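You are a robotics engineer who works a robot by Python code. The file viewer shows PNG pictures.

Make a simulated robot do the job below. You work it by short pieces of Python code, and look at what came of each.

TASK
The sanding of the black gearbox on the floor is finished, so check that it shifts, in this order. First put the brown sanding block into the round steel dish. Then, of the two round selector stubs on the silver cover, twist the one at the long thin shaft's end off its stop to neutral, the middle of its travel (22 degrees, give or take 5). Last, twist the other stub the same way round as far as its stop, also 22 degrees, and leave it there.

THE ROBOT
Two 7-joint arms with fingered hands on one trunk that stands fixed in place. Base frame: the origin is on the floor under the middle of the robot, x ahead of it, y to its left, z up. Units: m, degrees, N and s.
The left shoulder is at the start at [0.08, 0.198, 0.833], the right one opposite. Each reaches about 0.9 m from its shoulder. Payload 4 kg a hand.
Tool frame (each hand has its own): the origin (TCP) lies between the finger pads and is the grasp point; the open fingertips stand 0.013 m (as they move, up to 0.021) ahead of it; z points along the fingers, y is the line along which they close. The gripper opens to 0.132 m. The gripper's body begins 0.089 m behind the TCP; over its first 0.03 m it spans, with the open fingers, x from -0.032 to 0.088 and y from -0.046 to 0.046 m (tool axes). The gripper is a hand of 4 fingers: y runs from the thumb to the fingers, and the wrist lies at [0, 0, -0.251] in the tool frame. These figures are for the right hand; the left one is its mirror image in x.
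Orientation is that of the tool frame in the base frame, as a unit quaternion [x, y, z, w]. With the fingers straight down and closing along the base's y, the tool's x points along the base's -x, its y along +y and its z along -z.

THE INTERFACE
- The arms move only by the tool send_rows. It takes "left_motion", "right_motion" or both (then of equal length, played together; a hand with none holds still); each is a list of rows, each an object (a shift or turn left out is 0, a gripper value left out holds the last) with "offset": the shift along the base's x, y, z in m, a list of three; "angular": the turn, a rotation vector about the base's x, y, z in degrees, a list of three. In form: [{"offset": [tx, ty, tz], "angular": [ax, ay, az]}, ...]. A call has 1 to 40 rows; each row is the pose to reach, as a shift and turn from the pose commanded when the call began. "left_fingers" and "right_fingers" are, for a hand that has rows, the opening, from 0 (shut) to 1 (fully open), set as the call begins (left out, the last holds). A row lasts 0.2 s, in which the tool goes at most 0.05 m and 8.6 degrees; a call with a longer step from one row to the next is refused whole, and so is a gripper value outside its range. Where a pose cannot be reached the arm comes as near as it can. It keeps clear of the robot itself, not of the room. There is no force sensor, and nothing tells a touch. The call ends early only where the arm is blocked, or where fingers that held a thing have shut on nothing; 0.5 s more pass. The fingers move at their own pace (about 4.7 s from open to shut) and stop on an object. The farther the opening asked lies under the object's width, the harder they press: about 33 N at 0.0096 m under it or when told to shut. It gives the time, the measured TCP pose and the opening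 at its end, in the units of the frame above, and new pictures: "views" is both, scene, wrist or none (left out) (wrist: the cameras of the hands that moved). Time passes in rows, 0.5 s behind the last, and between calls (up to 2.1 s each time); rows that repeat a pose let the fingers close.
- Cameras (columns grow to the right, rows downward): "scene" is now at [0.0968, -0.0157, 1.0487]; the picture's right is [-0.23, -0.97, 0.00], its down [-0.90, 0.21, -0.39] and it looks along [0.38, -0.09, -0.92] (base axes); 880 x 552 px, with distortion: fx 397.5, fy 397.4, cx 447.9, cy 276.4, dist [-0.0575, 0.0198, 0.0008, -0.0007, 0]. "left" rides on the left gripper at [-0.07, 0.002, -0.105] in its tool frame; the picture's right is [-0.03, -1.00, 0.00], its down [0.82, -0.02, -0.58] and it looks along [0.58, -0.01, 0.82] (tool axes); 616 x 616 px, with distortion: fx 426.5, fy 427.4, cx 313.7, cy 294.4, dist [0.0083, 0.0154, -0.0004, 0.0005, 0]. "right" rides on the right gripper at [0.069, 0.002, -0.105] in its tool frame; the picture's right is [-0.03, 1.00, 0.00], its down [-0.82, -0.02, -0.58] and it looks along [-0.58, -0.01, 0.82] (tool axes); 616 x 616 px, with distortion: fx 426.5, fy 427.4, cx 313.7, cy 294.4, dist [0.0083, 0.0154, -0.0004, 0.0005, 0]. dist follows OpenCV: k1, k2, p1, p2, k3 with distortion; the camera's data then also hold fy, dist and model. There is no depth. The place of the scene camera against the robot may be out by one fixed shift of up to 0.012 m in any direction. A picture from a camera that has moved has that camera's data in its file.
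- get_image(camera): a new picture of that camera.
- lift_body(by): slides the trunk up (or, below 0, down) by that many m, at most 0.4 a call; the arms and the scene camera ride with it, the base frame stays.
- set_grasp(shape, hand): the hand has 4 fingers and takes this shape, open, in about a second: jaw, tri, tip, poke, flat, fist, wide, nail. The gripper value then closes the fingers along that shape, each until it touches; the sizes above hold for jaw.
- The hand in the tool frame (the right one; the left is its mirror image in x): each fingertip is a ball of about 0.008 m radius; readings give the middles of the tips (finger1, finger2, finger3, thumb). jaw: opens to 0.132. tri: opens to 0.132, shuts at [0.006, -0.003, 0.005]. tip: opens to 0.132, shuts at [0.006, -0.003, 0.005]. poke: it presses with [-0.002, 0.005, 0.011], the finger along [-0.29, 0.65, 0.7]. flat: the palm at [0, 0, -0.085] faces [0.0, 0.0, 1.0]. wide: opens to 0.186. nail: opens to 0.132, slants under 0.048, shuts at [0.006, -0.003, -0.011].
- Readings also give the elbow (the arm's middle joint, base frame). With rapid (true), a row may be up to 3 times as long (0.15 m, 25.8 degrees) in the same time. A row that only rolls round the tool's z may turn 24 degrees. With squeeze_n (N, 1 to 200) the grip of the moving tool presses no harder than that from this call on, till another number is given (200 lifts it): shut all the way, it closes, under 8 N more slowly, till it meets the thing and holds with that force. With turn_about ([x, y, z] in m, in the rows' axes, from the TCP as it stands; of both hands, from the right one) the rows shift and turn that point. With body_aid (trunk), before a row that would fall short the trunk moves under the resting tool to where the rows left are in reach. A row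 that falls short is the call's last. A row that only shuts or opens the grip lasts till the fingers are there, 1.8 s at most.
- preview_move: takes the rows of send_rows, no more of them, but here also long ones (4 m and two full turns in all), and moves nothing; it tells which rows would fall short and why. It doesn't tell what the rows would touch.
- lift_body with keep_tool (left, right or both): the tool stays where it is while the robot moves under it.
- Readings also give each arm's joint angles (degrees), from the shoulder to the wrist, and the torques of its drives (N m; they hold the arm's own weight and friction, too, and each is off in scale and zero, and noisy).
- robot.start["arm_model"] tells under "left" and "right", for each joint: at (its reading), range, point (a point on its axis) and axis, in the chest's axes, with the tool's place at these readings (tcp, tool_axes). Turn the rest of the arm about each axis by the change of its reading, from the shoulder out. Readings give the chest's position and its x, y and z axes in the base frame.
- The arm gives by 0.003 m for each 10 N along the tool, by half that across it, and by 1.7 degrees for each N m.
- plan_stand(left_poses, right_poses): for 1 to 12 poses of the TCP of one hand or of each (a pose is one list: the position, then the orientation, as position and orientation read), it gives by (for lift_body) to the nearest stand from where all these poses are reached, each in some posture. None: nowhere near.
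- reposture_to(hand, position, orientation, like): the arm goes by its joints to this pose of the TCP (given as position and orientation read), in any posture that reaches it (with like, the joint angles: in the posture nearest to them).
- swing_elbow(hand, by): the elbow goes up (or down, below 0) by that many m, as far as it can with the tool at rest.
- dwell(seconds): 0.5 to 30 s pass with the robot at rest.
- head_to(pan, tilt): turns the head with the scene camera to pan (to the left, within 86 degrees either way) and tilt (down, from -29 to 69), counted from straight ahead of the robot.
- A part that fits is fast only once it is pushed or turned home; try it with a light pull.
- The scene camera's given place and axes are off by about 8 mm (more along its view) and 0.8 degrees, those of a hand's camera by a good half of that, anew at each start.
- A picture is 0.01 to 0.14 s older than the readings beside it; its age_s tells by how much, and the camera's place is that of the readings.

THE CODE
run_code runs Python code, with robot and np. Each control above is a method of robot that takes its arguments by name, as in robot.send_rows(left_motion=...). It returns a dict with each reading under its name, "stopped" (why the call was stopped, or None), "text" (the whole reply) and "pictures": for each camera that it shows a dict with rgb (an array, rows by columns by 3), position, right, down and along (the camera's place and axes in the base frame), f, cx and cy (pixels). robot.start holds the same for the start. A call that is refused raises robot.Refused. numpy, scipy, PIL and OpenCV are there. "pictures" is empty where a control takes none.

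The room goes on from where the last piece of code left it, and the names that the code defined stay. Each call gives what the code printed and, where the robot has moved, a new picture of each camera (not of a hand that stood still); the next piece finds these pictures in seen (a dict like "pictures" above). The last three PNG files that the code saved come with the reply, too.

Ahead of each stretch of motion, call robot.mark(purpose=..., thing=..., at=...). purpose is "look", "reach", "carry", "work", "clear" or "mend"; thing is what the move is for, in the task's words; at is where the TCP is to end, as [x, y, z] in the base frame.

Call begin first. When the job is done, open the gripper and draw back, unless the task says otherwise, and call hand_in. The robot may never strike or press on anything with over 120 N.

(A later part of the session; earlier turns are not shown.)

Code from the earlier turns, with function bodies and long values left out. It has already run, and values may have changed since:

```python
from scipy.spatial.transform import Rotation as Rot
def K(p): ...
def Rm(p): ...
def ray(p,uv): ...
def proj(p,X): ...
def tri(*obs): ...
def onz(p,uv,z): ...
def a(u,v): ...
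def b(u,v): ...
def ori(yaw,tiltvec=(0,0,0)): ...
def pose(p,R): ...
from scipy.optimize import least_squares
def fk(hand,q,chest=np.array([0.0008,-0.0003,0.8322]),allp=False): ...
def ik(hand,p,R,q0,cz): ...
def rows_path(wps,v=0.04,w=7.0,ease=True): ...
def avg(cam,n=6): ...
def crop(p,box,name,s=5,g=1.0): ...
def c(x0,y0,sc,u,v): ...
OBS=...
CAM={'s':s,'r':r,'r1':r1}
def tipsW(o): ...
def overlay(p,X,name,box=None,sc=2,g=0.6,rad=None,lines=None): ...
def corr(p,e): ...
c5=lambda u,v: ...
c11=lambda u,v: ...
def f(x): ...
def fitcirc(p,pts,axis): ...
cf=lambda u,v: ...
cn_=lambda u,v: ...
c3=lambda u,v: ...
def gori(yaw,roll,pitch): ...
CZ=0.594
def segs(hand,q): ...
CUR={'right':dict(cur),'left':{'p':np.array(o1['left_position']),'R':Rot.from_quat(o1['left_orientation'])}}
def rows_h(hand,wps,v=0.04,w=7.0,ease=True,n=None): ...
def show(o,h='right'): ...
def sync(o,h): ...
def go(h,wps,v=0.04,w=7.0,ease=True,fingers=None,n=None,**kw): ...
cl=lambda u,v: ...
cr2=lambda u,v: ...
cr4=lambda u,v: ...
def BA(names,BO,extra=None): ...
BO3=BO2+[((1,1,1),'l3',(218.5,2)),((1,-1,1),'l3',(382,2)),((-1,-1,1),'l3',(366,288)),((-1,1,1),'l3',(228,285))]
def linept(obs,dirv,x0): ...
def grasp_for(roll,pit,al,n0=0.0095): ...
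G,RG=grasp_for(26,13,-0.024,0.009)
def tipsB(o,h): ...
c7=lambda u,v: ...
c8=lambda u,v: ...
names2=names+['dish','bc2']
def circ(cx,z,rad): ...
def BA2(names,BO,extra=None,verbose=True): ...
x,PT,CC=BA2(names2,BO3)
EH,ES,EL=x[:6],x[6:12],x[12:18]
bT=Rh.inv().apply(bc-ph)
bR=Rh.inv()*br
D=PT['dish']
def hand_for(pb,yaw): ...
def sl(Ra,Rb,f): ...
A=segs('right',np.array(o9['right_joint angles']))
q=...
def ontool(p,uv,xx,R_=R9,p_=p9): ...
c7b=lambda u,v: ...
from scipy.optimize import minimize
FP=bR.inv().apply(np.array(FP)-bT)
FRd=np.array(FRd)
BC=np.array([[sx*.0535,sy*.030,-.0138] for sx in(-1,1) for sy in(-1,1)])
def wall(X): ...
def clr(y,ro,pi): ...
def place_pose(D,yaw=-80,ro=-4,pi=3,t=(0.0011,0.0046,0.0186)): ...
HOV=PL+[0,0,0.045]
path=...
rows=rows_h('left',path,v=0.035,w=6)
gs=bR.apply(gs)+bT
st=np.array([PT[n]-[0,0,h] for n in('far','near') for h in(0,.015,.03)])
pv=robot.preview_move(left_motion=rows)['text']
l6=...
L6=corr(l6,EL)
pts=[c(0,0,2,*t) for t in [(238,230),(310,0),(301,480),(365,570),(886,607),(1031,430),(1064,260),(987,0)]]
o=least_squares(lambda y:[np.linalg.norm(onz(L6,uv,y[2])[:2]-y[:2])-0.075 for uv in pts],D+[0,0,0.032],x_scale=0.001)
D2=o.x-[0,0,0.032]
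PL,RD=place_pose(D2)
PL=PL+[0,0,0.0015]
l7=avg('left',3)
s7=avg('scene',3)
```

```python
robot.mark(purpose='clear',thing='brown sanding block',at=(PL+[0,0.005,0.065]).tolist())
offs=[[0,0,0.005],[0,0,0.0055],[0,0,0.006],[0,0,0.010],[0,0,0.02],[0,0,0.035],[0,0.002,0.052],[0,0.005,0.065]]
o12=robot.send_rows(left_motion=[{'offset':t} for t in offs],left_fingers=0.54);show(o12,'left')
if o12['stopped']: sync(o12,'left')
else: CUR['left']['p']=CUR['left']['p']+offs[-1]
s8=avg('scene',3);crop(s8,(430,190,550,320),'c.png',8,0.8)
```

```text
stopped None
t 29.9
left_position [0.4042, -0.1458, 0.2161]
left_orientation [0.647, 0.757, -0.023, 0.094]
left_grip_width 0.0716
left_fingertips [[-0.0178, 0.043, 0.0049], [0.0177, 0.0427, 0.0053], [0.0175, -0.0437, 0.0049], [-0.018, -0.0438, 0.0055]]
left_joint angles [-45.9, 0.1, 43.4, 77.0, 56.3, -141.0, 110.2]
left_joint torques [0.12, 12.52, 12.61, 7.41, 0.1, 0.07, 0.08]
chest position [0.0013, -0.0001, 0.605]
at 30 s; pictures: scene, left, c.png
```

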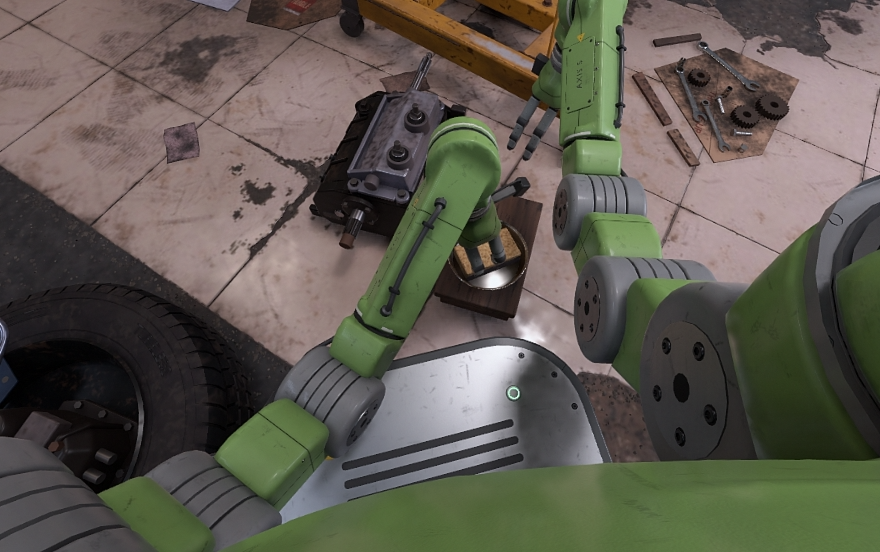

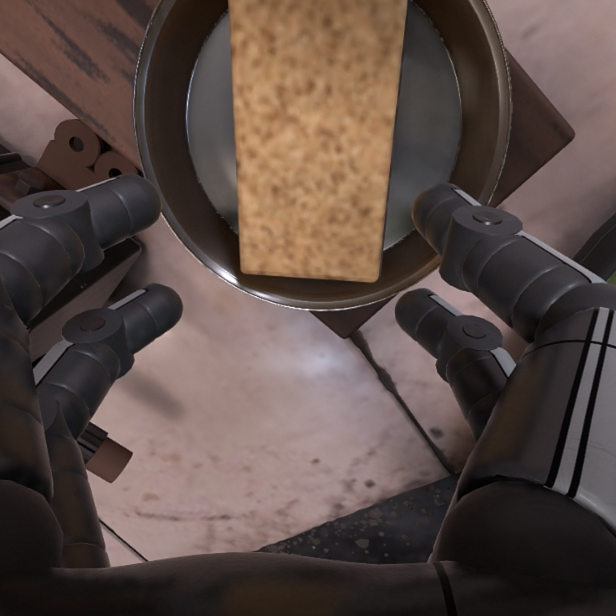

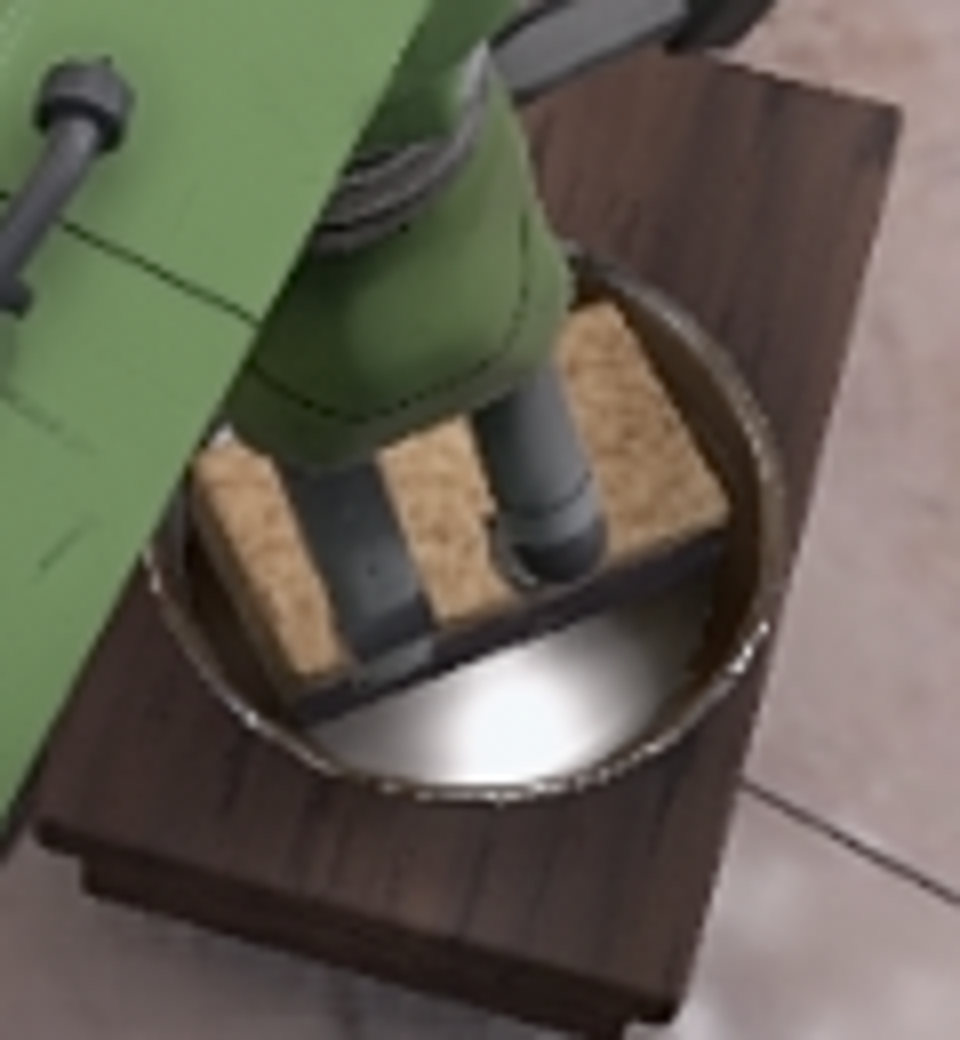

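```python
FAR,NEAR=PT['far'].copy(),PT['near'].copy()
PIN=np.array([0.018,0,0.005]);PITCH=9
def stubpose(P,yaw,dz):
    R=gori(yaw,0,PITCH);return P+[0,0,dz]-R.apply(PIN),R
sync(o12,'right')
pre,Rp=stubpose(FAR,38,0.022)
wr=[((0.632,-0.28,0.268),gori(38,0,6)),((0.672,-0.17,0.297),gori(38,0,8)),(pre+[-0.004,-0.012,0.011],Rp),(pre,Rp,0.015)]
wl=[((0.405,-0.08,0.24),Rot.from_euler('z',5,degrees=True)*RD),((0.41,0.14,0.25),Rot.from_euler('z',25,degrees=True)*RD)]
print(robot.preview_move(right_motion=rows_h('right',wr+[stubpose(FAR,y,-0.016) for y in (38,49,60,70)]))['text'])
for y in (38,60,70): print(ik('right',*stubpose(FAR,y,-0.016),np.array(o12['right_joint angles']),0.603))
for y in (60,82,92): print(ik('right',*stubpose(NEAR,y,-0.016),np.array(o12['right_joint angles']),0.603))
n=15
A_,B_=rows_h('left',wl,n=9),rows_h('right',wr,n=n);A_=A_+[A_[-1]]*(n-9)
pv=robot.preview_move(left_motion=A_,right_motion=B_)['text'];print(pv)
if pv.startswith('every row is in reach'):
    robot.mark(purpose='reach',thing="selector stub at the long thin shaft's end",at=pre.tolist())
    o13=robot.send_rows(left_motion=A_,right_motion=B_,left_fingers=1.0,right_fingers=0.26)
    show(o13,'left');show(o13)
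    if not o13['stopped']:
        CUR['left']={'p':np.array(wl[-1][0]),'R':wl[-1][1]};CUR['right']={'p':pre,'R':Rp}
    print(pre)
```

```text
right hand would fall short: row 6, 7, 8, 9, 10, 11, 12, 13, 14, 15 (row 6: the arm would meet the other arm; short by 0.026 m and 0.0 degrees; no clear posture reaches the last pose from here; it does with the tool turned by [28.0, -10.0, 0.0] degrees about the base axes; with body_aid the robot looks for a place from which the rows are in reach)
right fingertips at the last pose, as now bent (base frame): [[0.619, -0.081, 0.241], [0.631, -0.048, 0.247], [0.77, -0.098, 0.247], [0.758, -0.132, 0.242]]
(array([ -7.6,  52.1,   6.5,  48. , 142.1, 122.7,  18.2]), np.float64(0.0), np.float64(0.0))
(array([ -7. ,  53.7,   6.4,  44.9, 144.1, 123.9,  -4.6]), np.float64(0.0), np.float64(0.0))
(array([ -6.8,  54.8,   6.2,  43.1, 144.6, 124.5, -15. ]), np.float64(0.0), np.float64(0.0))
(array([-13.5,  32. ,  20.7,  64.9, 129.4, 144.8, -11.2]), np.float64(0.0), np.float64(0.0))
(array([-13. ,  31.6,  24.8,  59.2, 129.9, 146.8, -34.5]), np.float64(0.0), np.float64(0.0))
(array([-12.9,  31.5,  27.2,  55.8, 129.7, 147.6, -45.1]), np.float64(0.0), np.float64(0.0))
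every row is in reach
left fingertips at the last pose, as now bent (base frame): [[0.457, 0.149, 0.251], [0.437, 0.178, 0.245], [0.365, 0.129, 0.238], [0.385, 0.1, 0.244]]
right fingertips at the last pose, as now bent (base frame): [[0.643, -0.048, 0.279], [0.671, -0.026, 0.285], [0.762, -0.143, 0.285], [0.734, -0.165, 0.28]]
stopped None
t 33.8
left_position [0.41, 0.1401, 0.2507]
left_orientation [0.469, 0.878, -0.002, 0.097]
left_grip_width 0.1319
left_fingertips [[-0.0184, 0.0734, 0.0059], [0.0177, 0.0736, 0.0048], [0.0183, -0.0745, 0.0055], [-0.018, -0.0736, 0.0045]]
left_joint angles [-6.6, -40.0, 73.4, 90.2, 65.3, -148.7, 103.2]
left_joint torques [0.16, 5.16, 12.13, 7.23, 0.11, 0.23, 0.06]
chest position [0.0016, 0.0003, 0.6095]
stopped None
t 33.8
right_position [0.7014, -0.0961, 0.2868]
right_orientation [-0.325, 0.943, 0.025, 0.072]
right_grip_width 0.0341
right_fingertips [[0.0182, 0.0254, 0.0048], [-0.0177, 0.0246, 0.0044], [-0.0181, -0.0243, 0.006], [0.0187, -0.0252, 0.005]]
right_joint angles [-7.5, 55.5, 2.5, 54.4, 136.2, 132.1, 12.4]
right_joint torques [0.14, 19.28, 12.16, 6.35, 0.11, -0.16, 0.06]
chest position [0.0016, 0.0003, 0.6095]
[ 0.7029 -0.0944  0.2869]
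at 34 s; pictures: scene, right, left
```

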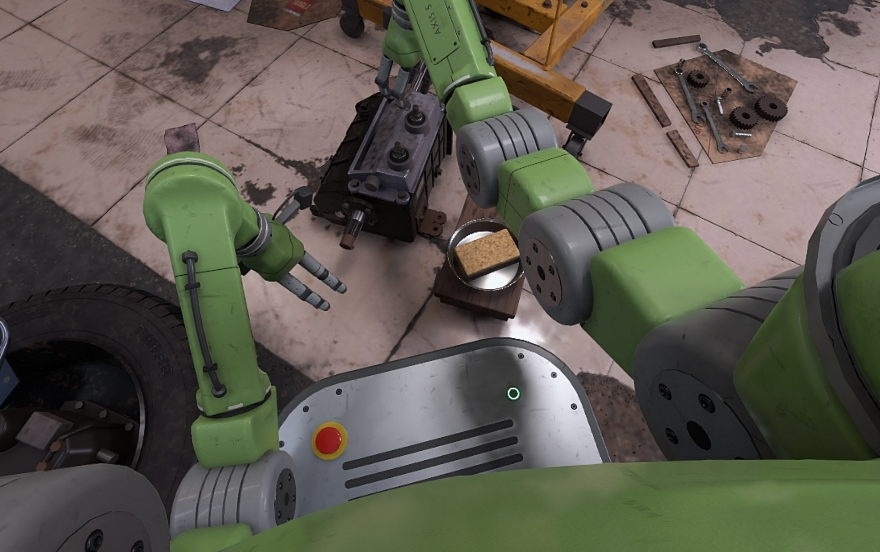

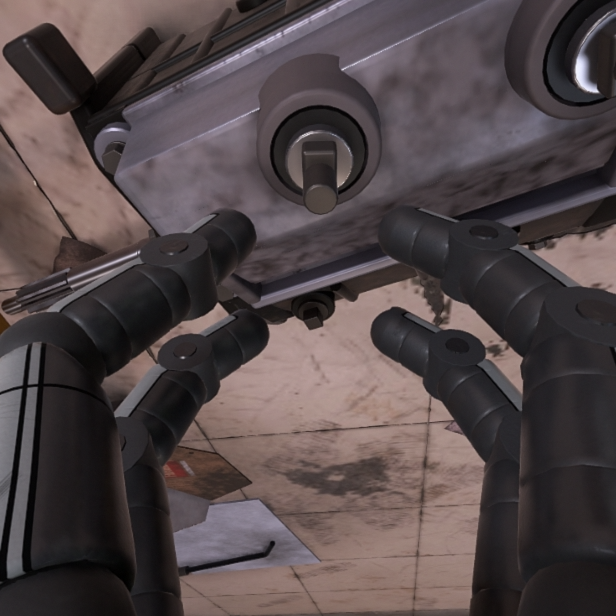

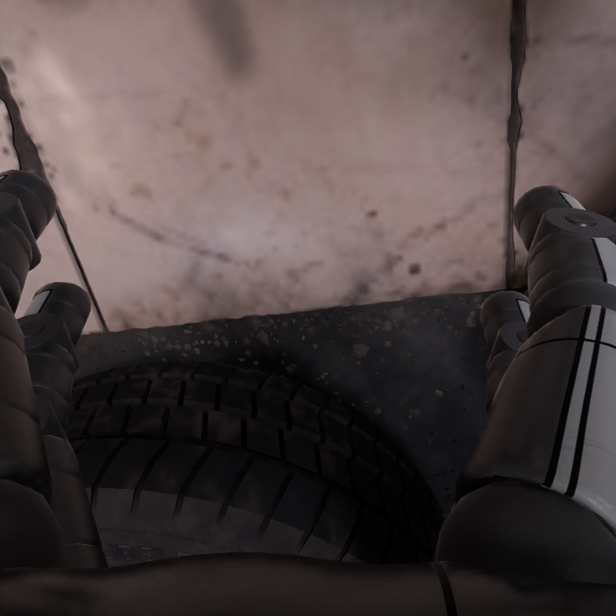

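```python
r4=avg('right',8);s9=avg('scene',4);oo=robot.get_image(camera='right');print([k for k in oo.keys()],r4['position'])
crop(r4,(265,95,375,225),'a.png',8,0.55)
overlay(corr(r4,EH),tipsB(o13,'right'),'b.png',(130,180,530,400),3,0.5,rad=0.008)
overlay(corr(s9,ES),np.r_[tipsB(o13,'right'),[FAR,NEAR]],'c.png',(360,50,460,180),8,0.6,rad=0.008)
```

```text
['stopped', 'text', 'taken', 'pictures'] [ 0.6338 -0.1459  0.3804]
at 34 s; pictures: a.png, b.png, c.png
```

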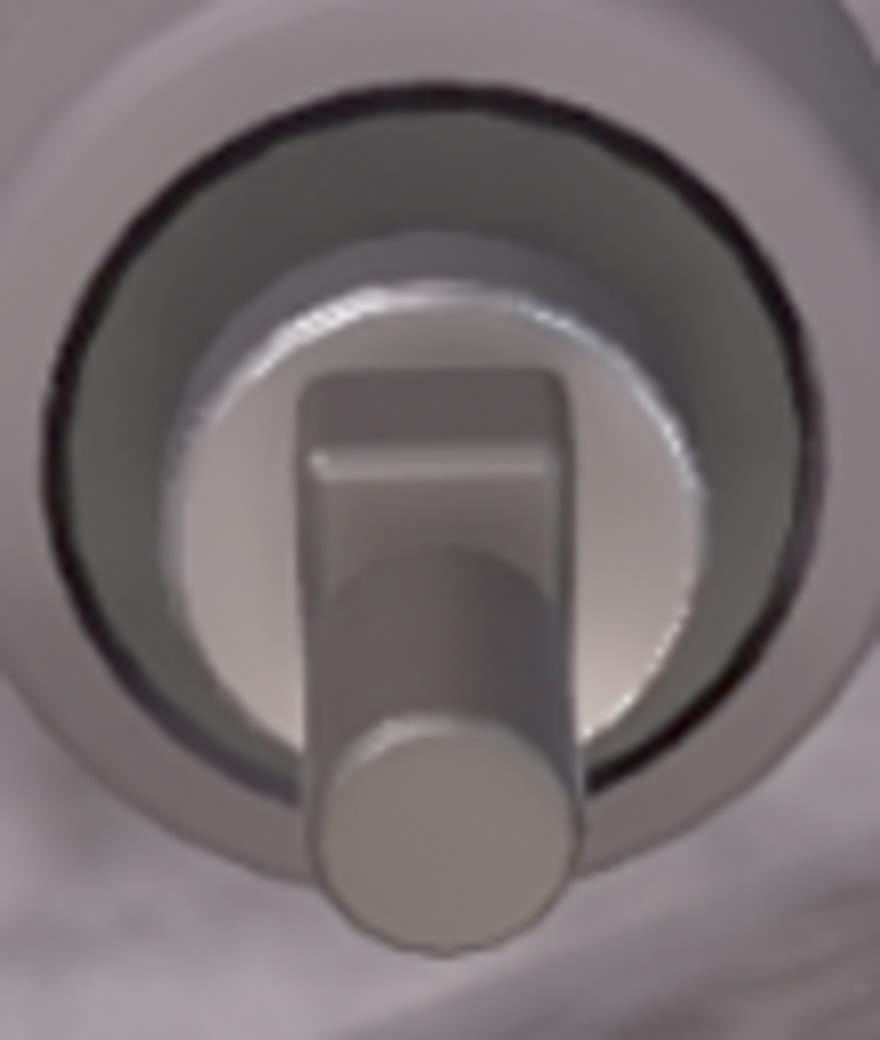

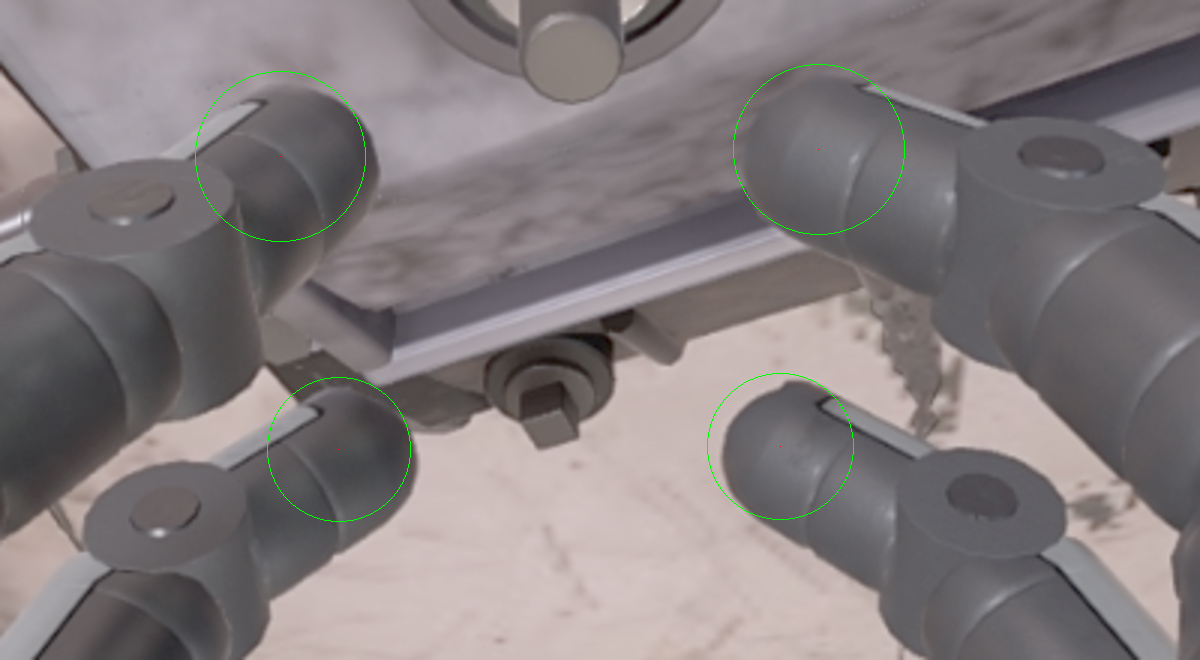

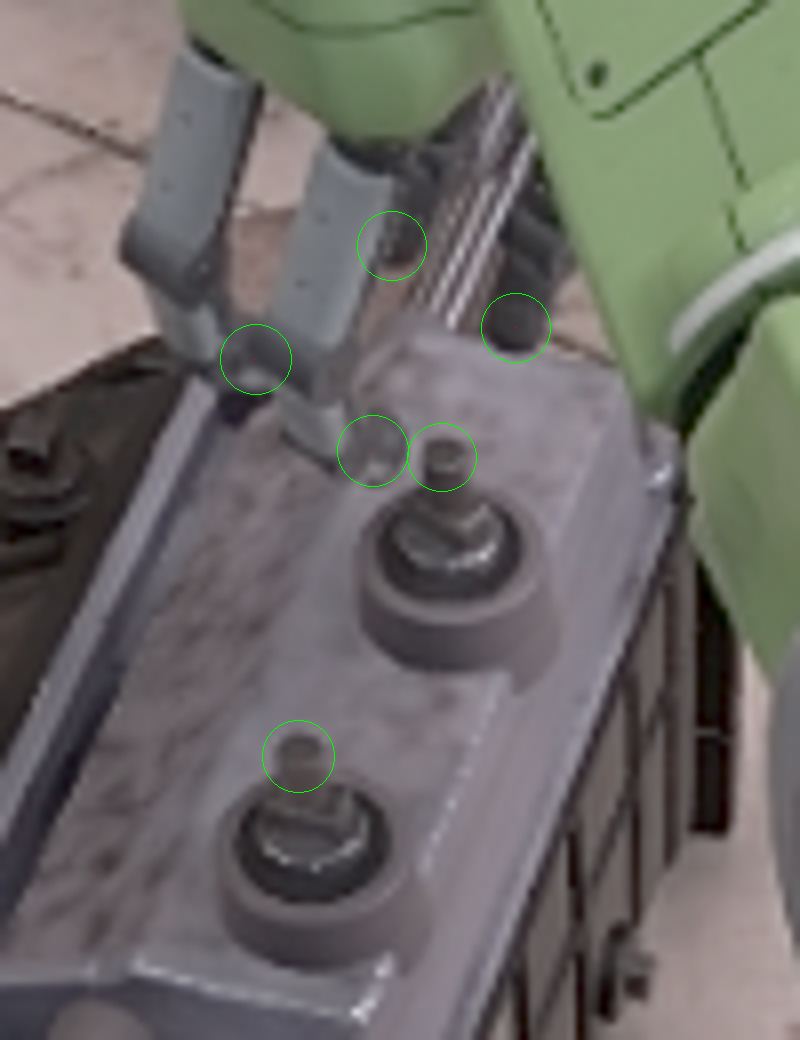

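```python
from scipy.ndimage import map_coordinates,gaussian_filter1d
CAM.update(r4=r4,s9=s9)
c4=lambda u,v:c(265,95,8,u,v);cb=lambda u,v:c(130,180,3,u,v);c9=lambda u,v:c(360,50,8,u,v);c6=lambda u,v:c(390,55,6,u,v)
OBS['far']['r4']=c4(445,838);OBS['far']['s9']=c9(443,456);OBS['near']['s9']=c9(301,752);OBS['far']['l3']=c6(782,363)
SEAL={'r4':[c4(*t) for t in [(40,470),(150,195),(435,79),(720,195),(827,460),(720,715),(590,803),(295,808),(130,690)]],
'r1':[cf(*t) for t in [(237,465),(310,340),(440,297),(600,350),(681,490),(630,590),(270,550)]],
'r2':[cr2(*t) for t in [(287,535),(400,415),(530,386),(672,468),(350,602)]],
'l3':[c6(*t) for t in [(252,420),(425,146),(390,647),(310,225),(295,570)]]}
def sealc(p,pts,z=0.227):
    X=np.array([onz(p,uv,z)[:2] for uv in pts]);o=least_squares(lambda y:np.linalg.norm(X-y[:2],axis=1)-y[2],np.r_[X.mean(0),0.018],x_scale=0.001)
    return tuple(proj(p,[o.x[0],o.x[1],z])[0]),o.x
OBS['seal']={}
for k,v in SEAL.items():
    uv,y=sealc(corr(CAM[k],EH if k[0]=='r' else EL),v);OBS['seal'][k]=uv;print(k,y)
names3=['far','seal']+[n for n in names2 if n!='far']
TW=np.array(o13['right_position'])+Rot.from_quat(o13['right_orientation']).apply([[.018,.025,.005],[-.018,.025,.005],[-.018,-.025,.005],[.018,-.025,.005]])
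TO=np.array([cb(830,163),cb(795,456),cb(346,459),cb(293,170)])
def extra(x,C):
    sc_=x[30:33];rad=np.array([np.mean([np.linalg.norm(onz(C[k],uv,sc_[2])[:2]-sc_[:2]) for uv in v]) for k,v in SEAL.items()])
    return np.r_[((proj(C['r4'],TW)-TO)/1.5).ravel(),(rad-rad.mean())/0.00012,((proj(C['s9'],TW[[0,3]])-np.array([c9(368,448),c9(514,320)]))/0.8).ravel()]
x,PT,CC=BA2(names3,BO3,extra)
EH,ES,EL=x[:6],x[6:12],x[12:18];FAR,NEAR=PT['far'].copy(),PT['near'].copy()
print('shaft r4',fitcirc(CC['r4'],[c4(*t) for t in [(160,530),(435,280),(710,520),(600,735),(250,715)]],PT['seal']))
print('shaft l3',fitcirc(CC['l3'],[c6(*t) for t in [(378,400),(490,226),(470,563),(410,280),(410,520)]],PT['seal']))
print('key edge top/bottom',tri((CC['r2'],cr2(555,582)),(CC['r4'],c4(437,455))),tri((CC['r2'],cr2(528,512)),(CC['r4'],c4(435,368))))
```

```text
r4 [ 0.6886 -0.1026  0.0184]
r1 [ 0.6898 -0.1051  0.0182]
r2 [ 0.6893 -0.1043  0.0183]
l3 [ 0.6897 -0.1054  0.0181]
cost 25.333243191548544 109 max 1.9755077414658502
[[-0.0022 -0.0059 -0.002  -0.0049  0.0059  0.0001]
 [ 0.0026 -0.0023  0.0091  0.0032  0.0109  0.0071]
 [ 0.0079  0.004  -0.0011  0.0009  0.0049 -0.0004]]
[[0.0007 0.0008 0.0009 0.0029 0.0025 0.0028]
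 [0.0043 0.0045 0.0028 0.0052 0.0049 0.0039]
 [0.0012 0.0009 0.0009 0.0035 0.0037 0.0035]]
block [ 0.709  -0.0317  0.2046] [0.0006 0.0006 0.001 ] [-29.7084   0.0636 -35.2529] [0.1082 0.0607 0.0276]
far [ 0.6886 -0.1046  0.2576] [0.0005 0.0004 0.0008]
seal [ 0.6887 -0.1046  0.2274] [0.0005 0.0004 0.0008]
near [ 0.6067 -0.0545  0.2579] [0.0006 0.0006 0.0009]
boltR [ 0.5577 -0.0447  0.1769] [0.0007 0.0007 0.0011]
boltL [0.6061 0.0404 0.1774] [0.0007 0.0008 0.0012]
nail [ 0.5434 -0.2073  0.1117] [0.0009 0.001  0.0014]
keyc [ 0.6786 -0.1062  0.2426] [0.0006 0.0006 0.0009]
keyd [ 0.6849 -0.1146  0.2424] [0.0006 0.0006 0.0009]
dish [ 0.4028 -0.1734  0.124 ] [0.001  0.0011 0.0016]
bc2 [ 0.5089 -0.3307  0.1095] [0.0011 0.0011 0.0018]
shaft r4 (array([0.2332, 0.0123]), np.float64(0.0002))
shaft l3 (array([0.2161, 0.018 ]), np.float64(0.0095))
key edge top/bottom (array([ 0.6818, -0.11  ,  0.2423]), [0.0001, 0.0001]) (array([ 0.6815, -0.1101,  0.2348]), [0.0001, 0.0001])
at 34 s; pictures: none, as the robot has not moved
```

```python
e=onz(CC['r4'],c4(548,463),0.2425)-onz(CC['r4'],c4(322,464),0.2425);print('key yaw',np.degrees(np.arctan2(e[1],e[0]))-90)
CUR['right']['p']=0.25*CUR['right']['p']+0.75*np.array(o13['right_position'])
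Y0=36.7;DZ=-0.0152
g,R=stubpose(FAR,Y0,DZ)
robot.mark(purpose='reach',thing="selector stub at the long thin shaft's end",at=g.tolist())
o14=go('right',[(g,R)],v=0.01)
r5=avg('right',6)
print(tipsB(o14,'right')-FAR)
overlay(corr(r5,EH),np.r_[[FAR],[FAR+[0,0,-0.015]],tipsB(o14,'right')[[0,3]]],'a.png',(190,150,450,330),4,0.55)
```

```text
key yaw 36.904330399516
stopped None
t 35.1
right_position [0.7041, -0.0941, 0.2517]
right_orientation [-0.316, 0.946, 0.021, 0.074]
right_grip_width 0.0341
right_fingertips [[0.0182, 0.0254, 0.0048], [-0.0177, 0.0246, 0.0044], [-0.0181, -0.0243, 0.006], [0.0187, -0.0252, 0.005]]
right_joint angles [-7.8, 54.6, -0.4, 53.5, 140.8, 123.9, 18.4]
right_joint torques [-0.34, 18.52, 12.21, 6.69, 0.06, -0.11, 0.06]
chest position [0.0016, 0.0003, 0.6095]
err [0.0019 0.0003 0.0016] [-0.4357 -0.0902  0.2109]
[[-0.0135  0.0204 -0.0136]
 [ 0.0153  0.0411 -0.0077]
 [ 0.0452  0.0023 -0.0089]
 [ 0.0165 -0.0203 -0.0135]]
at 35 s; pictures: scene, right, a.png
```

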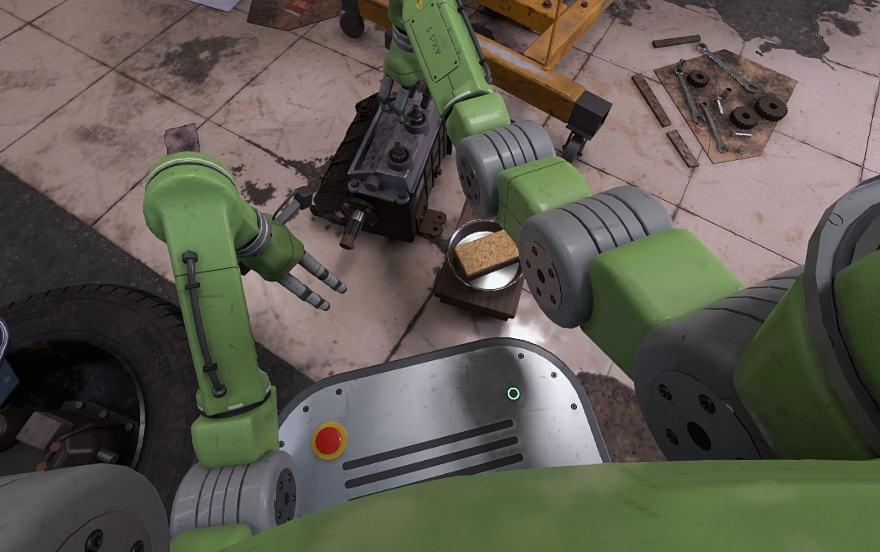

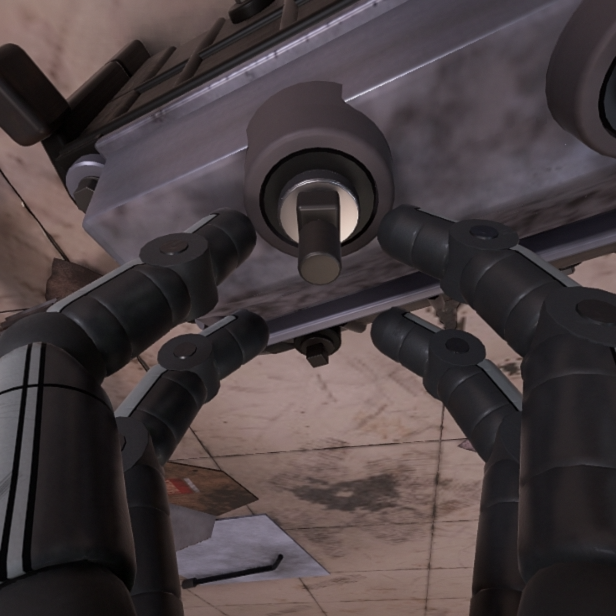

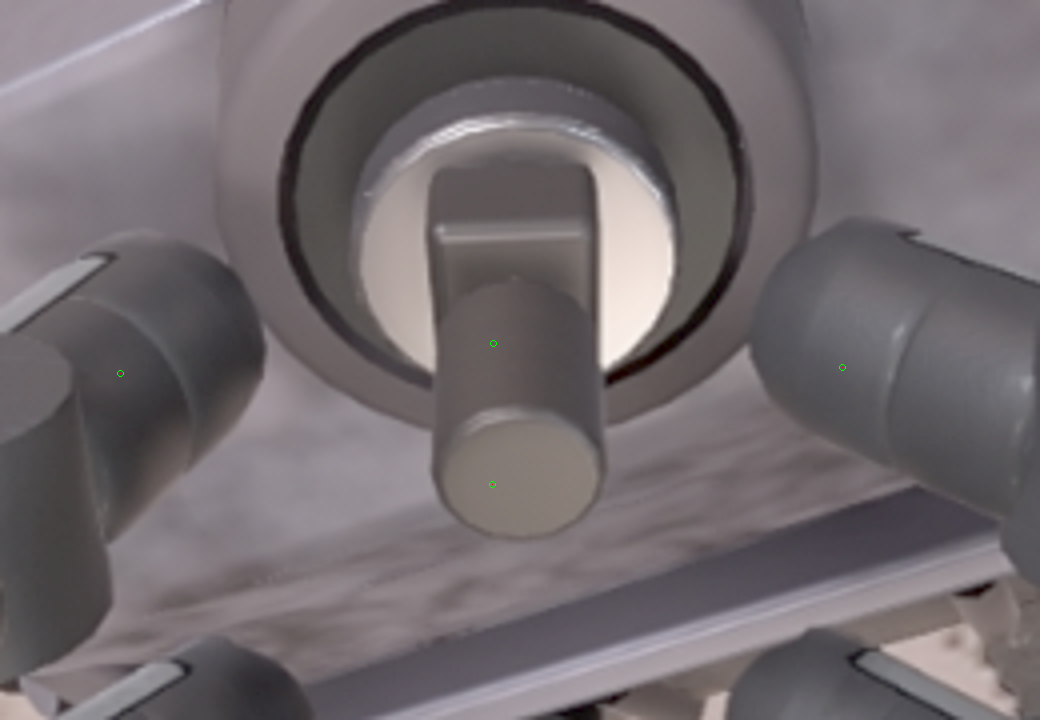

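```python
R13=Rot.from_quat(o13['right_orientation']);p13=np.array(o13['right_position'])
cT=R13.inv().apply(CC['r4']['position']-p13);cR=R13.inv().as_matrix()@Rm(CC['r4'])
def camat(p,pos,R):
    q=dict(p);q['position']=pos+R.apply(cT);q['right'],q['down'],q['along']=(R.as_matrix()@cR).T;return q
def gray(p): return (p['rgb'].astype(float).mean(2))
def sealfit(p,c0,angs):
    # darkest ring of the seal's edge, in the plane z=c0[2]
    g=gray(p);c_=np.array(c0,float)
    for it in range(3):
        P=[]
        for t in np.radians(angs):
            rs=np.linspace(0.0158,0.0202,45);X=c_+np.c_[rs*np.cos(t),rs*np.sin(t),0*rs];uv=proj(p,X)
            v=gaussian_filter1d(map_coordinates(g,[uv[:,1],uv[:,0]],order=1),1.5,order=1);i=np.argmax(v[2:-2])+2;P.append(X[i,:2])
        P=np.array(P);o=least_squares(lambda y:np.linalg.norm(P-y[:2],axis=1)-y[2],np.r_[c_[:2],0.018],x_scale=0.001,loss='soft_l1',f_scale=0.0001);c_[:2]=o.x[:2]
    return c_,o.x[2],np.abs(o.fun).mean()
an=np.arange(-140,141,5)
cc,RS,e=sealfit(CC['r4'],PT['seal'],218+an);print(cc,RS,e)
def locate(p,stub,yaw,an=an):
    q=camat(p,CUR['right']['p'],CUR['right']['R']);cc,rs,e=sealfit(q,stub+[0,0,-0.0302],180+yaw+an)
    X=q['position']+(cc-q['position'])*RS/rs;d=X+[0,0,0.0302]-stub
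    print('stub seen minus stub assumed',d,'r',rs,e);return d
d=locate(r5,FAR,Y0)
```

```text
[ 0.6886 -0.1046  0.2274] 0.018258377614471178 4.897125581012423e-05
stub seen minus stub assumed [-0.0007  0.0002 -0.0003] r 0.018202664939060538 4.4970103454315276e-05
at 35 s; pictures: none, as the robot has not moved
```

```python
CUR['right']['p']=CUR['right']['p']-d
DZ=-0.0156
g,R=stubpose(FAR,Y0,DZ)
o15=go('right',[(g,R)],n=5,ease=False,fingers=0.0,squeeze_n=30)
r6=avg('right',6)
crop(r6,(190,150,450,330),'a.png',4,0.55)
s10=avg('scene',4);crop(s10,(360,60,460,180),'c.png',8,0.6)
```

```text
stopped None
t 37.9
right_position [0.7025, -0.095, 0.2489]
right_orientation [-0.314, 0.946, 0.025, 0.074]
right_grip_width 0.0045
right_fingertips [[0.0173, 0.0144, 0.0047], [-0.0178, 0.0074, 0.0046], [-0.0183, -0.0027, 0.0043], [0.0174, -0.0116, 0.0049]]
right_joint angles [-7.6, 54.4, -0.3, 53.7, 141.0, 124.2, 18.7]
right_joint torques [-0.8, 18.25, 11.87, 6.34, 0.18, 0.29, 0.09]
chest position [0.0017, 0.0003, 0.6095]
err [ 0.0003 -0.0006 -0.0008] [0.0149 0.0593 0.0282]
at 38 s; pictures: scene, right, a.png, c.png
```

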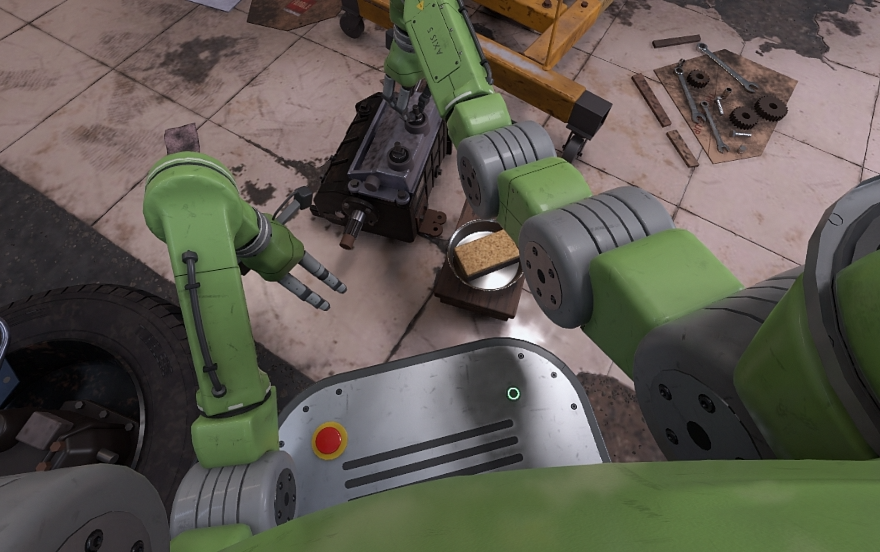

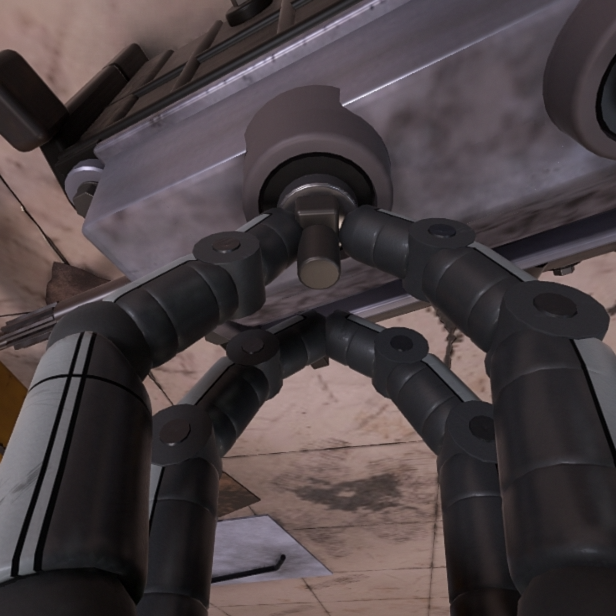

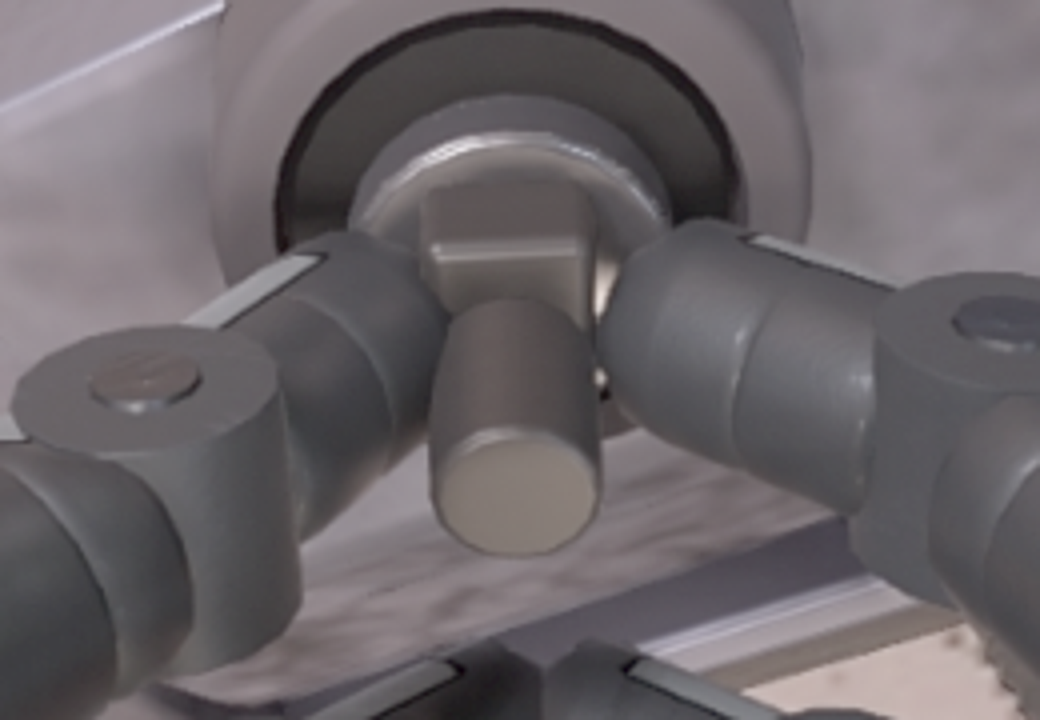

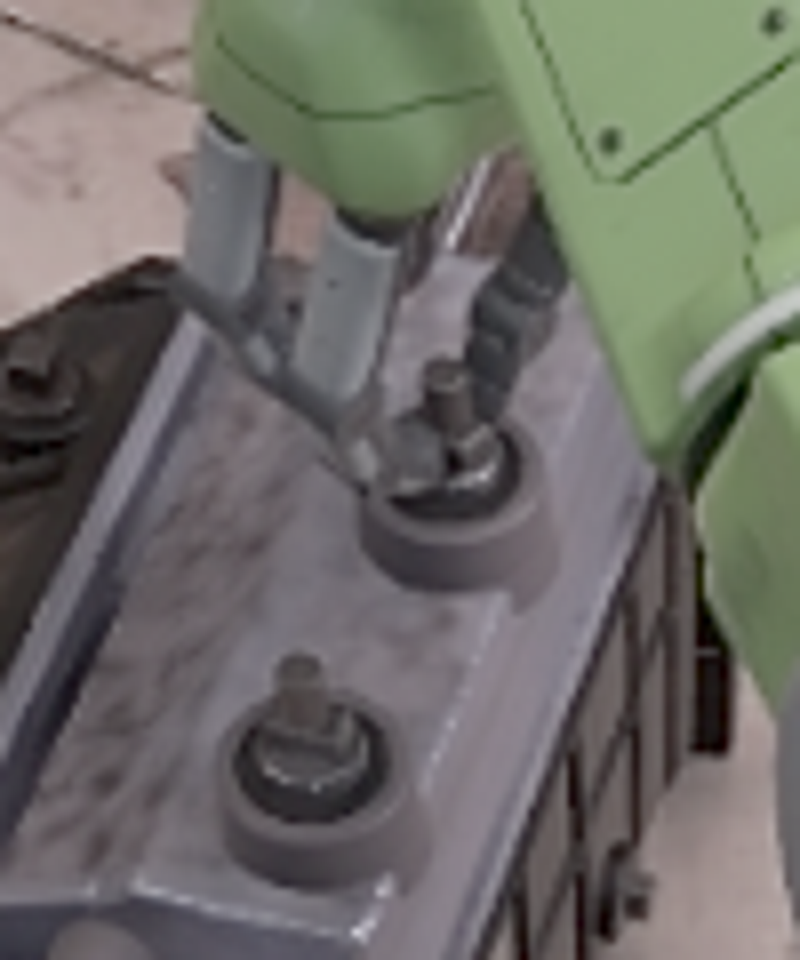

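```python
wps=[stubpose(FAR,y,DZ) for y in np.linspace(Y0,Y0+22,9)[1:]]
robot.mark(purpose='work',thing="selector stub at the long thin shaft's end",at=wps[-1][0].tolist())
o16=go('right',wps,w=3.0)
r7=avg('right',6)
crop(r7,(190,150,450,330),'a.png',4,0.55)
s10=avg('scene',4);crop(s10,(360,60,460,180),'c.png',8,0.6)
```

```text
stopped None
t 40.2
right_position [0.6968, -0.0914, 0.2501]
right_orientation [-0.49, 0.868, 0.038, 0.068]
right_grip_width 0.0049
right_fingertips [[0.0173, 0.0144, 0.0047], [-0.0178, 0.0074, 0.0046], [-0.0183, -0.0027, 0.0043], [0.0196, -0.011, 0.0047]]
right_joint angles [-6.9, 55.2, 0.6, 50.8, 143.0, 125.5, -4.2]
right_joint torques [-2.19, 18.7, 12.05, 6.14, 0.52, 0.39, 0.0]
chest position [0.0016, 0.0002, 0.6095]
err [-0.0006 -0.0013  0.0004] [-0.0737 -0.0004  0.1878]
at 40 s; pictures: scene, right, a.png, c.png
```

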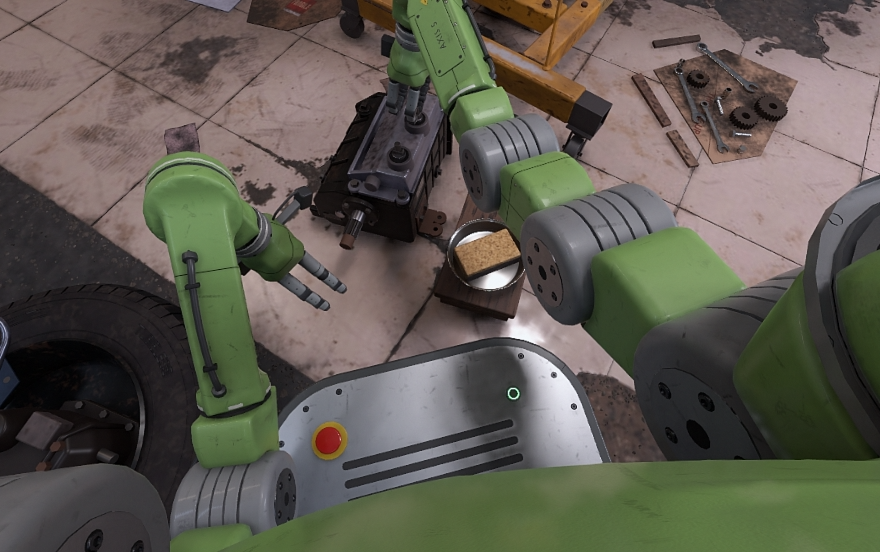

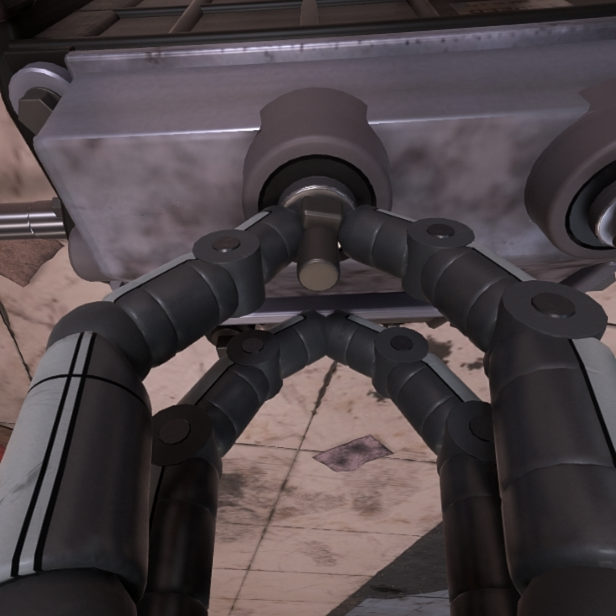

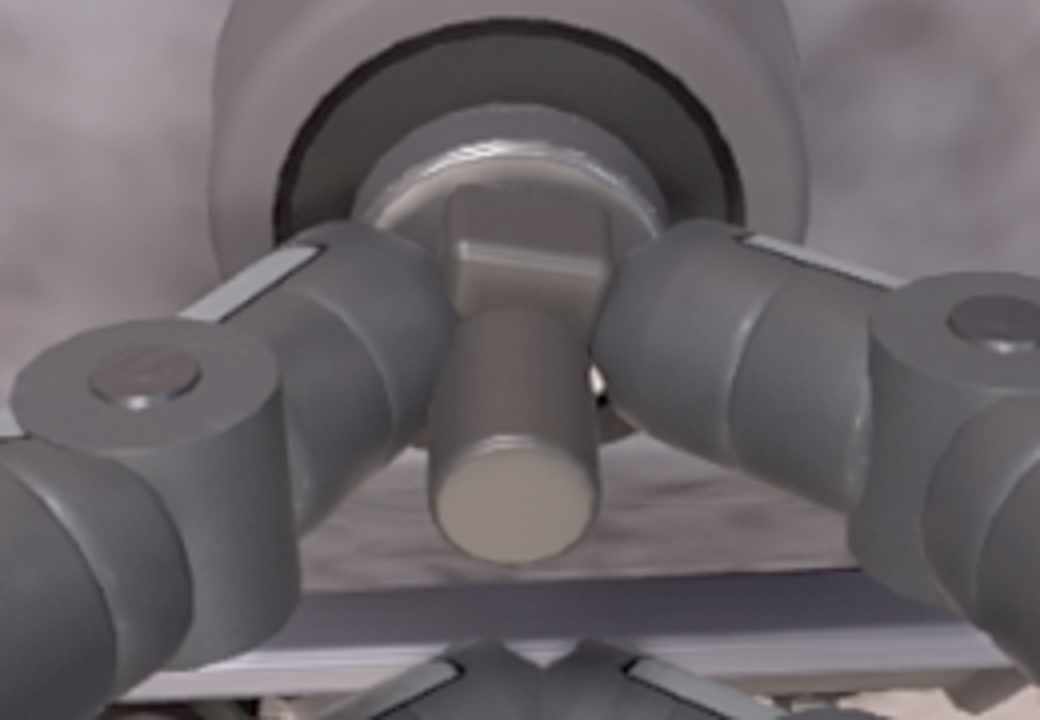

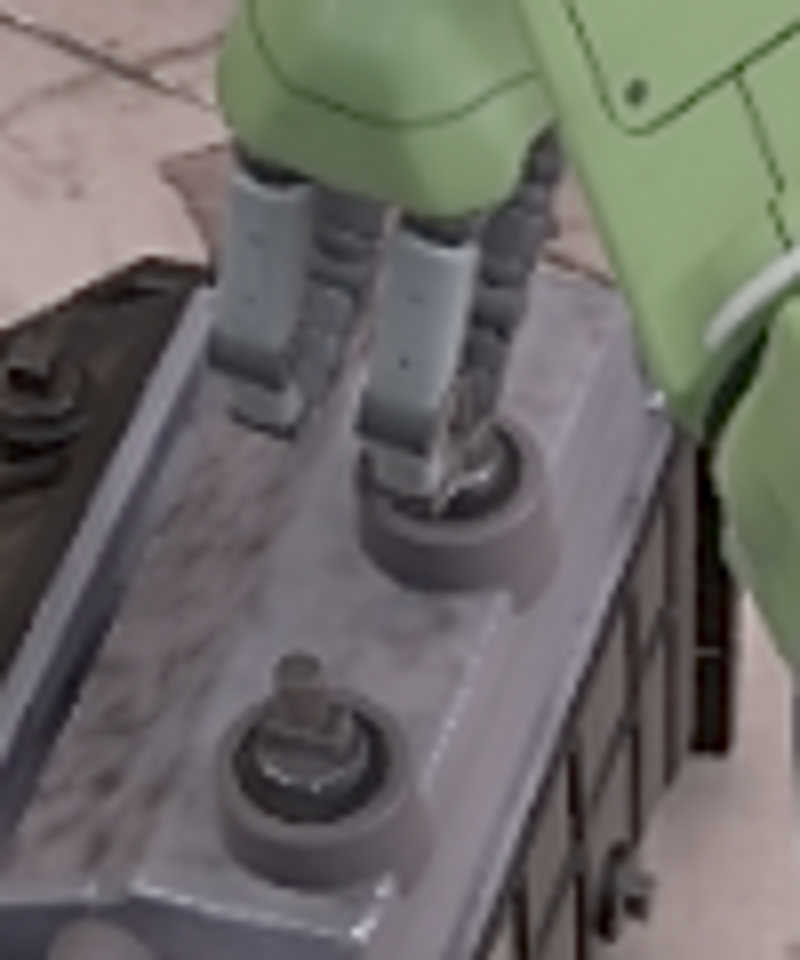

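```python
def ridge(p,uv0,uv1,hw=2.5,n=25):
    g=gray(p);P=[]
    for uv in np.linspace(uv0,uv1,n):
        vs=np.linspace(-hw,hw,51)+uv[1];v=gaussian_filter1d(map_coordinates(g,[vs,np.full(51,uv[0])],order=3,prefilter=False),3);P.append((uv[0],vs[np.argmax(v)]))
    return P
def edgeyaw(q,P,z=0.2425):
    X=np.array([onz(q,uv,z)[:2] for uv in P]);m=X.mean(0);u=np.linalg.svd(X-m)[2];e=u[0]*np.sign(u[0]@(X[-1]-X[0]))
    return round(np.degrees(np.arctan2(e[1],e[0]))%360-90,2),round(np.std((X-m)@u[1])*1000,3)
ck=lambda u,v:c(190,150,4,u,v)
q5=camat(r5,*stubpose(FAR,Y0,DZ));q6=camat(r6,*stubpose(FAR,Y0,DZ));q7=camat(r7,CUR['right']['p'],CUR['right']['R'])
print('before',edgeyaw(q5,ridge(r5,ck(450,237),ck(575,234))),'pinched',edgeyaw(q6,ridge(r6,ck(445,256),ck(570,251))))
print('now',edgeyaw(q7,ridge(r7,ck(475,255),ck(595,271))),'cover',edgeyaw(q7,ridge(r7,(60,138),(240,130),4)+ridge(r7,(390,122),(570,114),4),0.21))
d=locate(r7,FAR,Y0+22,np.arange(-80,81,4))
```

```text
before (np.float64(37.99), np.float64(0.014)) pinched (np.float64(38.67), np.float64(0.02))
now (np.float64(48.45), np.float64(0.024)) cover (np.float64(60.22), np.float64(0.322))
stub seen minus stub assumed [ 0.0006  0.0011 -0.0002] r 0.01822864852405489 3.5941950906356234e-05
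at 40 s; pictures: none, as the robot has not moved
```

```python
CUR['right']['p']=CUR['right']['p']-0.6*d*[1,1,0]
Y=Y0+22
wps=[stubpose(FAR,y,DZ) for y in np.linspace(Y,Y+11,5)[1:]];Y+=11
robot.mark(purpose='work',thing="selector stub at the long thin shaft's end",at=wps[-1][0].tolist())
o17=go('right',wps,w=2.8)
r8=avg('right',6)
crop(r8,(190,150,450,330),'a.png',4,0.55)
```

```text
stopped None
t 41.6
right_position [0.6942, -0.0905, 0.2505]
right_orientation [-0.571, 0.817, 0.044, 0.061]
right_grip_width 0.0049
right_fingertips [[0.0173, 0.0144, 0.0047], [-0.0178, 0.0074, 0.0046], [-0.0184, -0.0015, 0.0043], [0.0196, -0.011, 0.0047]]
right_joint angles [-6.8, 56.7, 0.6, 47.7, 143.4, 126.1, -15.8]
right_joint torques [-3.55, 19.3, 12.1, 6.5, 1.18, 0.3, 0.06]
chest position [0.0016, 0.0002, 0.6095]
err [-0.0003 -0.0018  0.0008] [-0.3035  0.2481  0.2094]
at 42 s; pictures: scene, right, a.png
```

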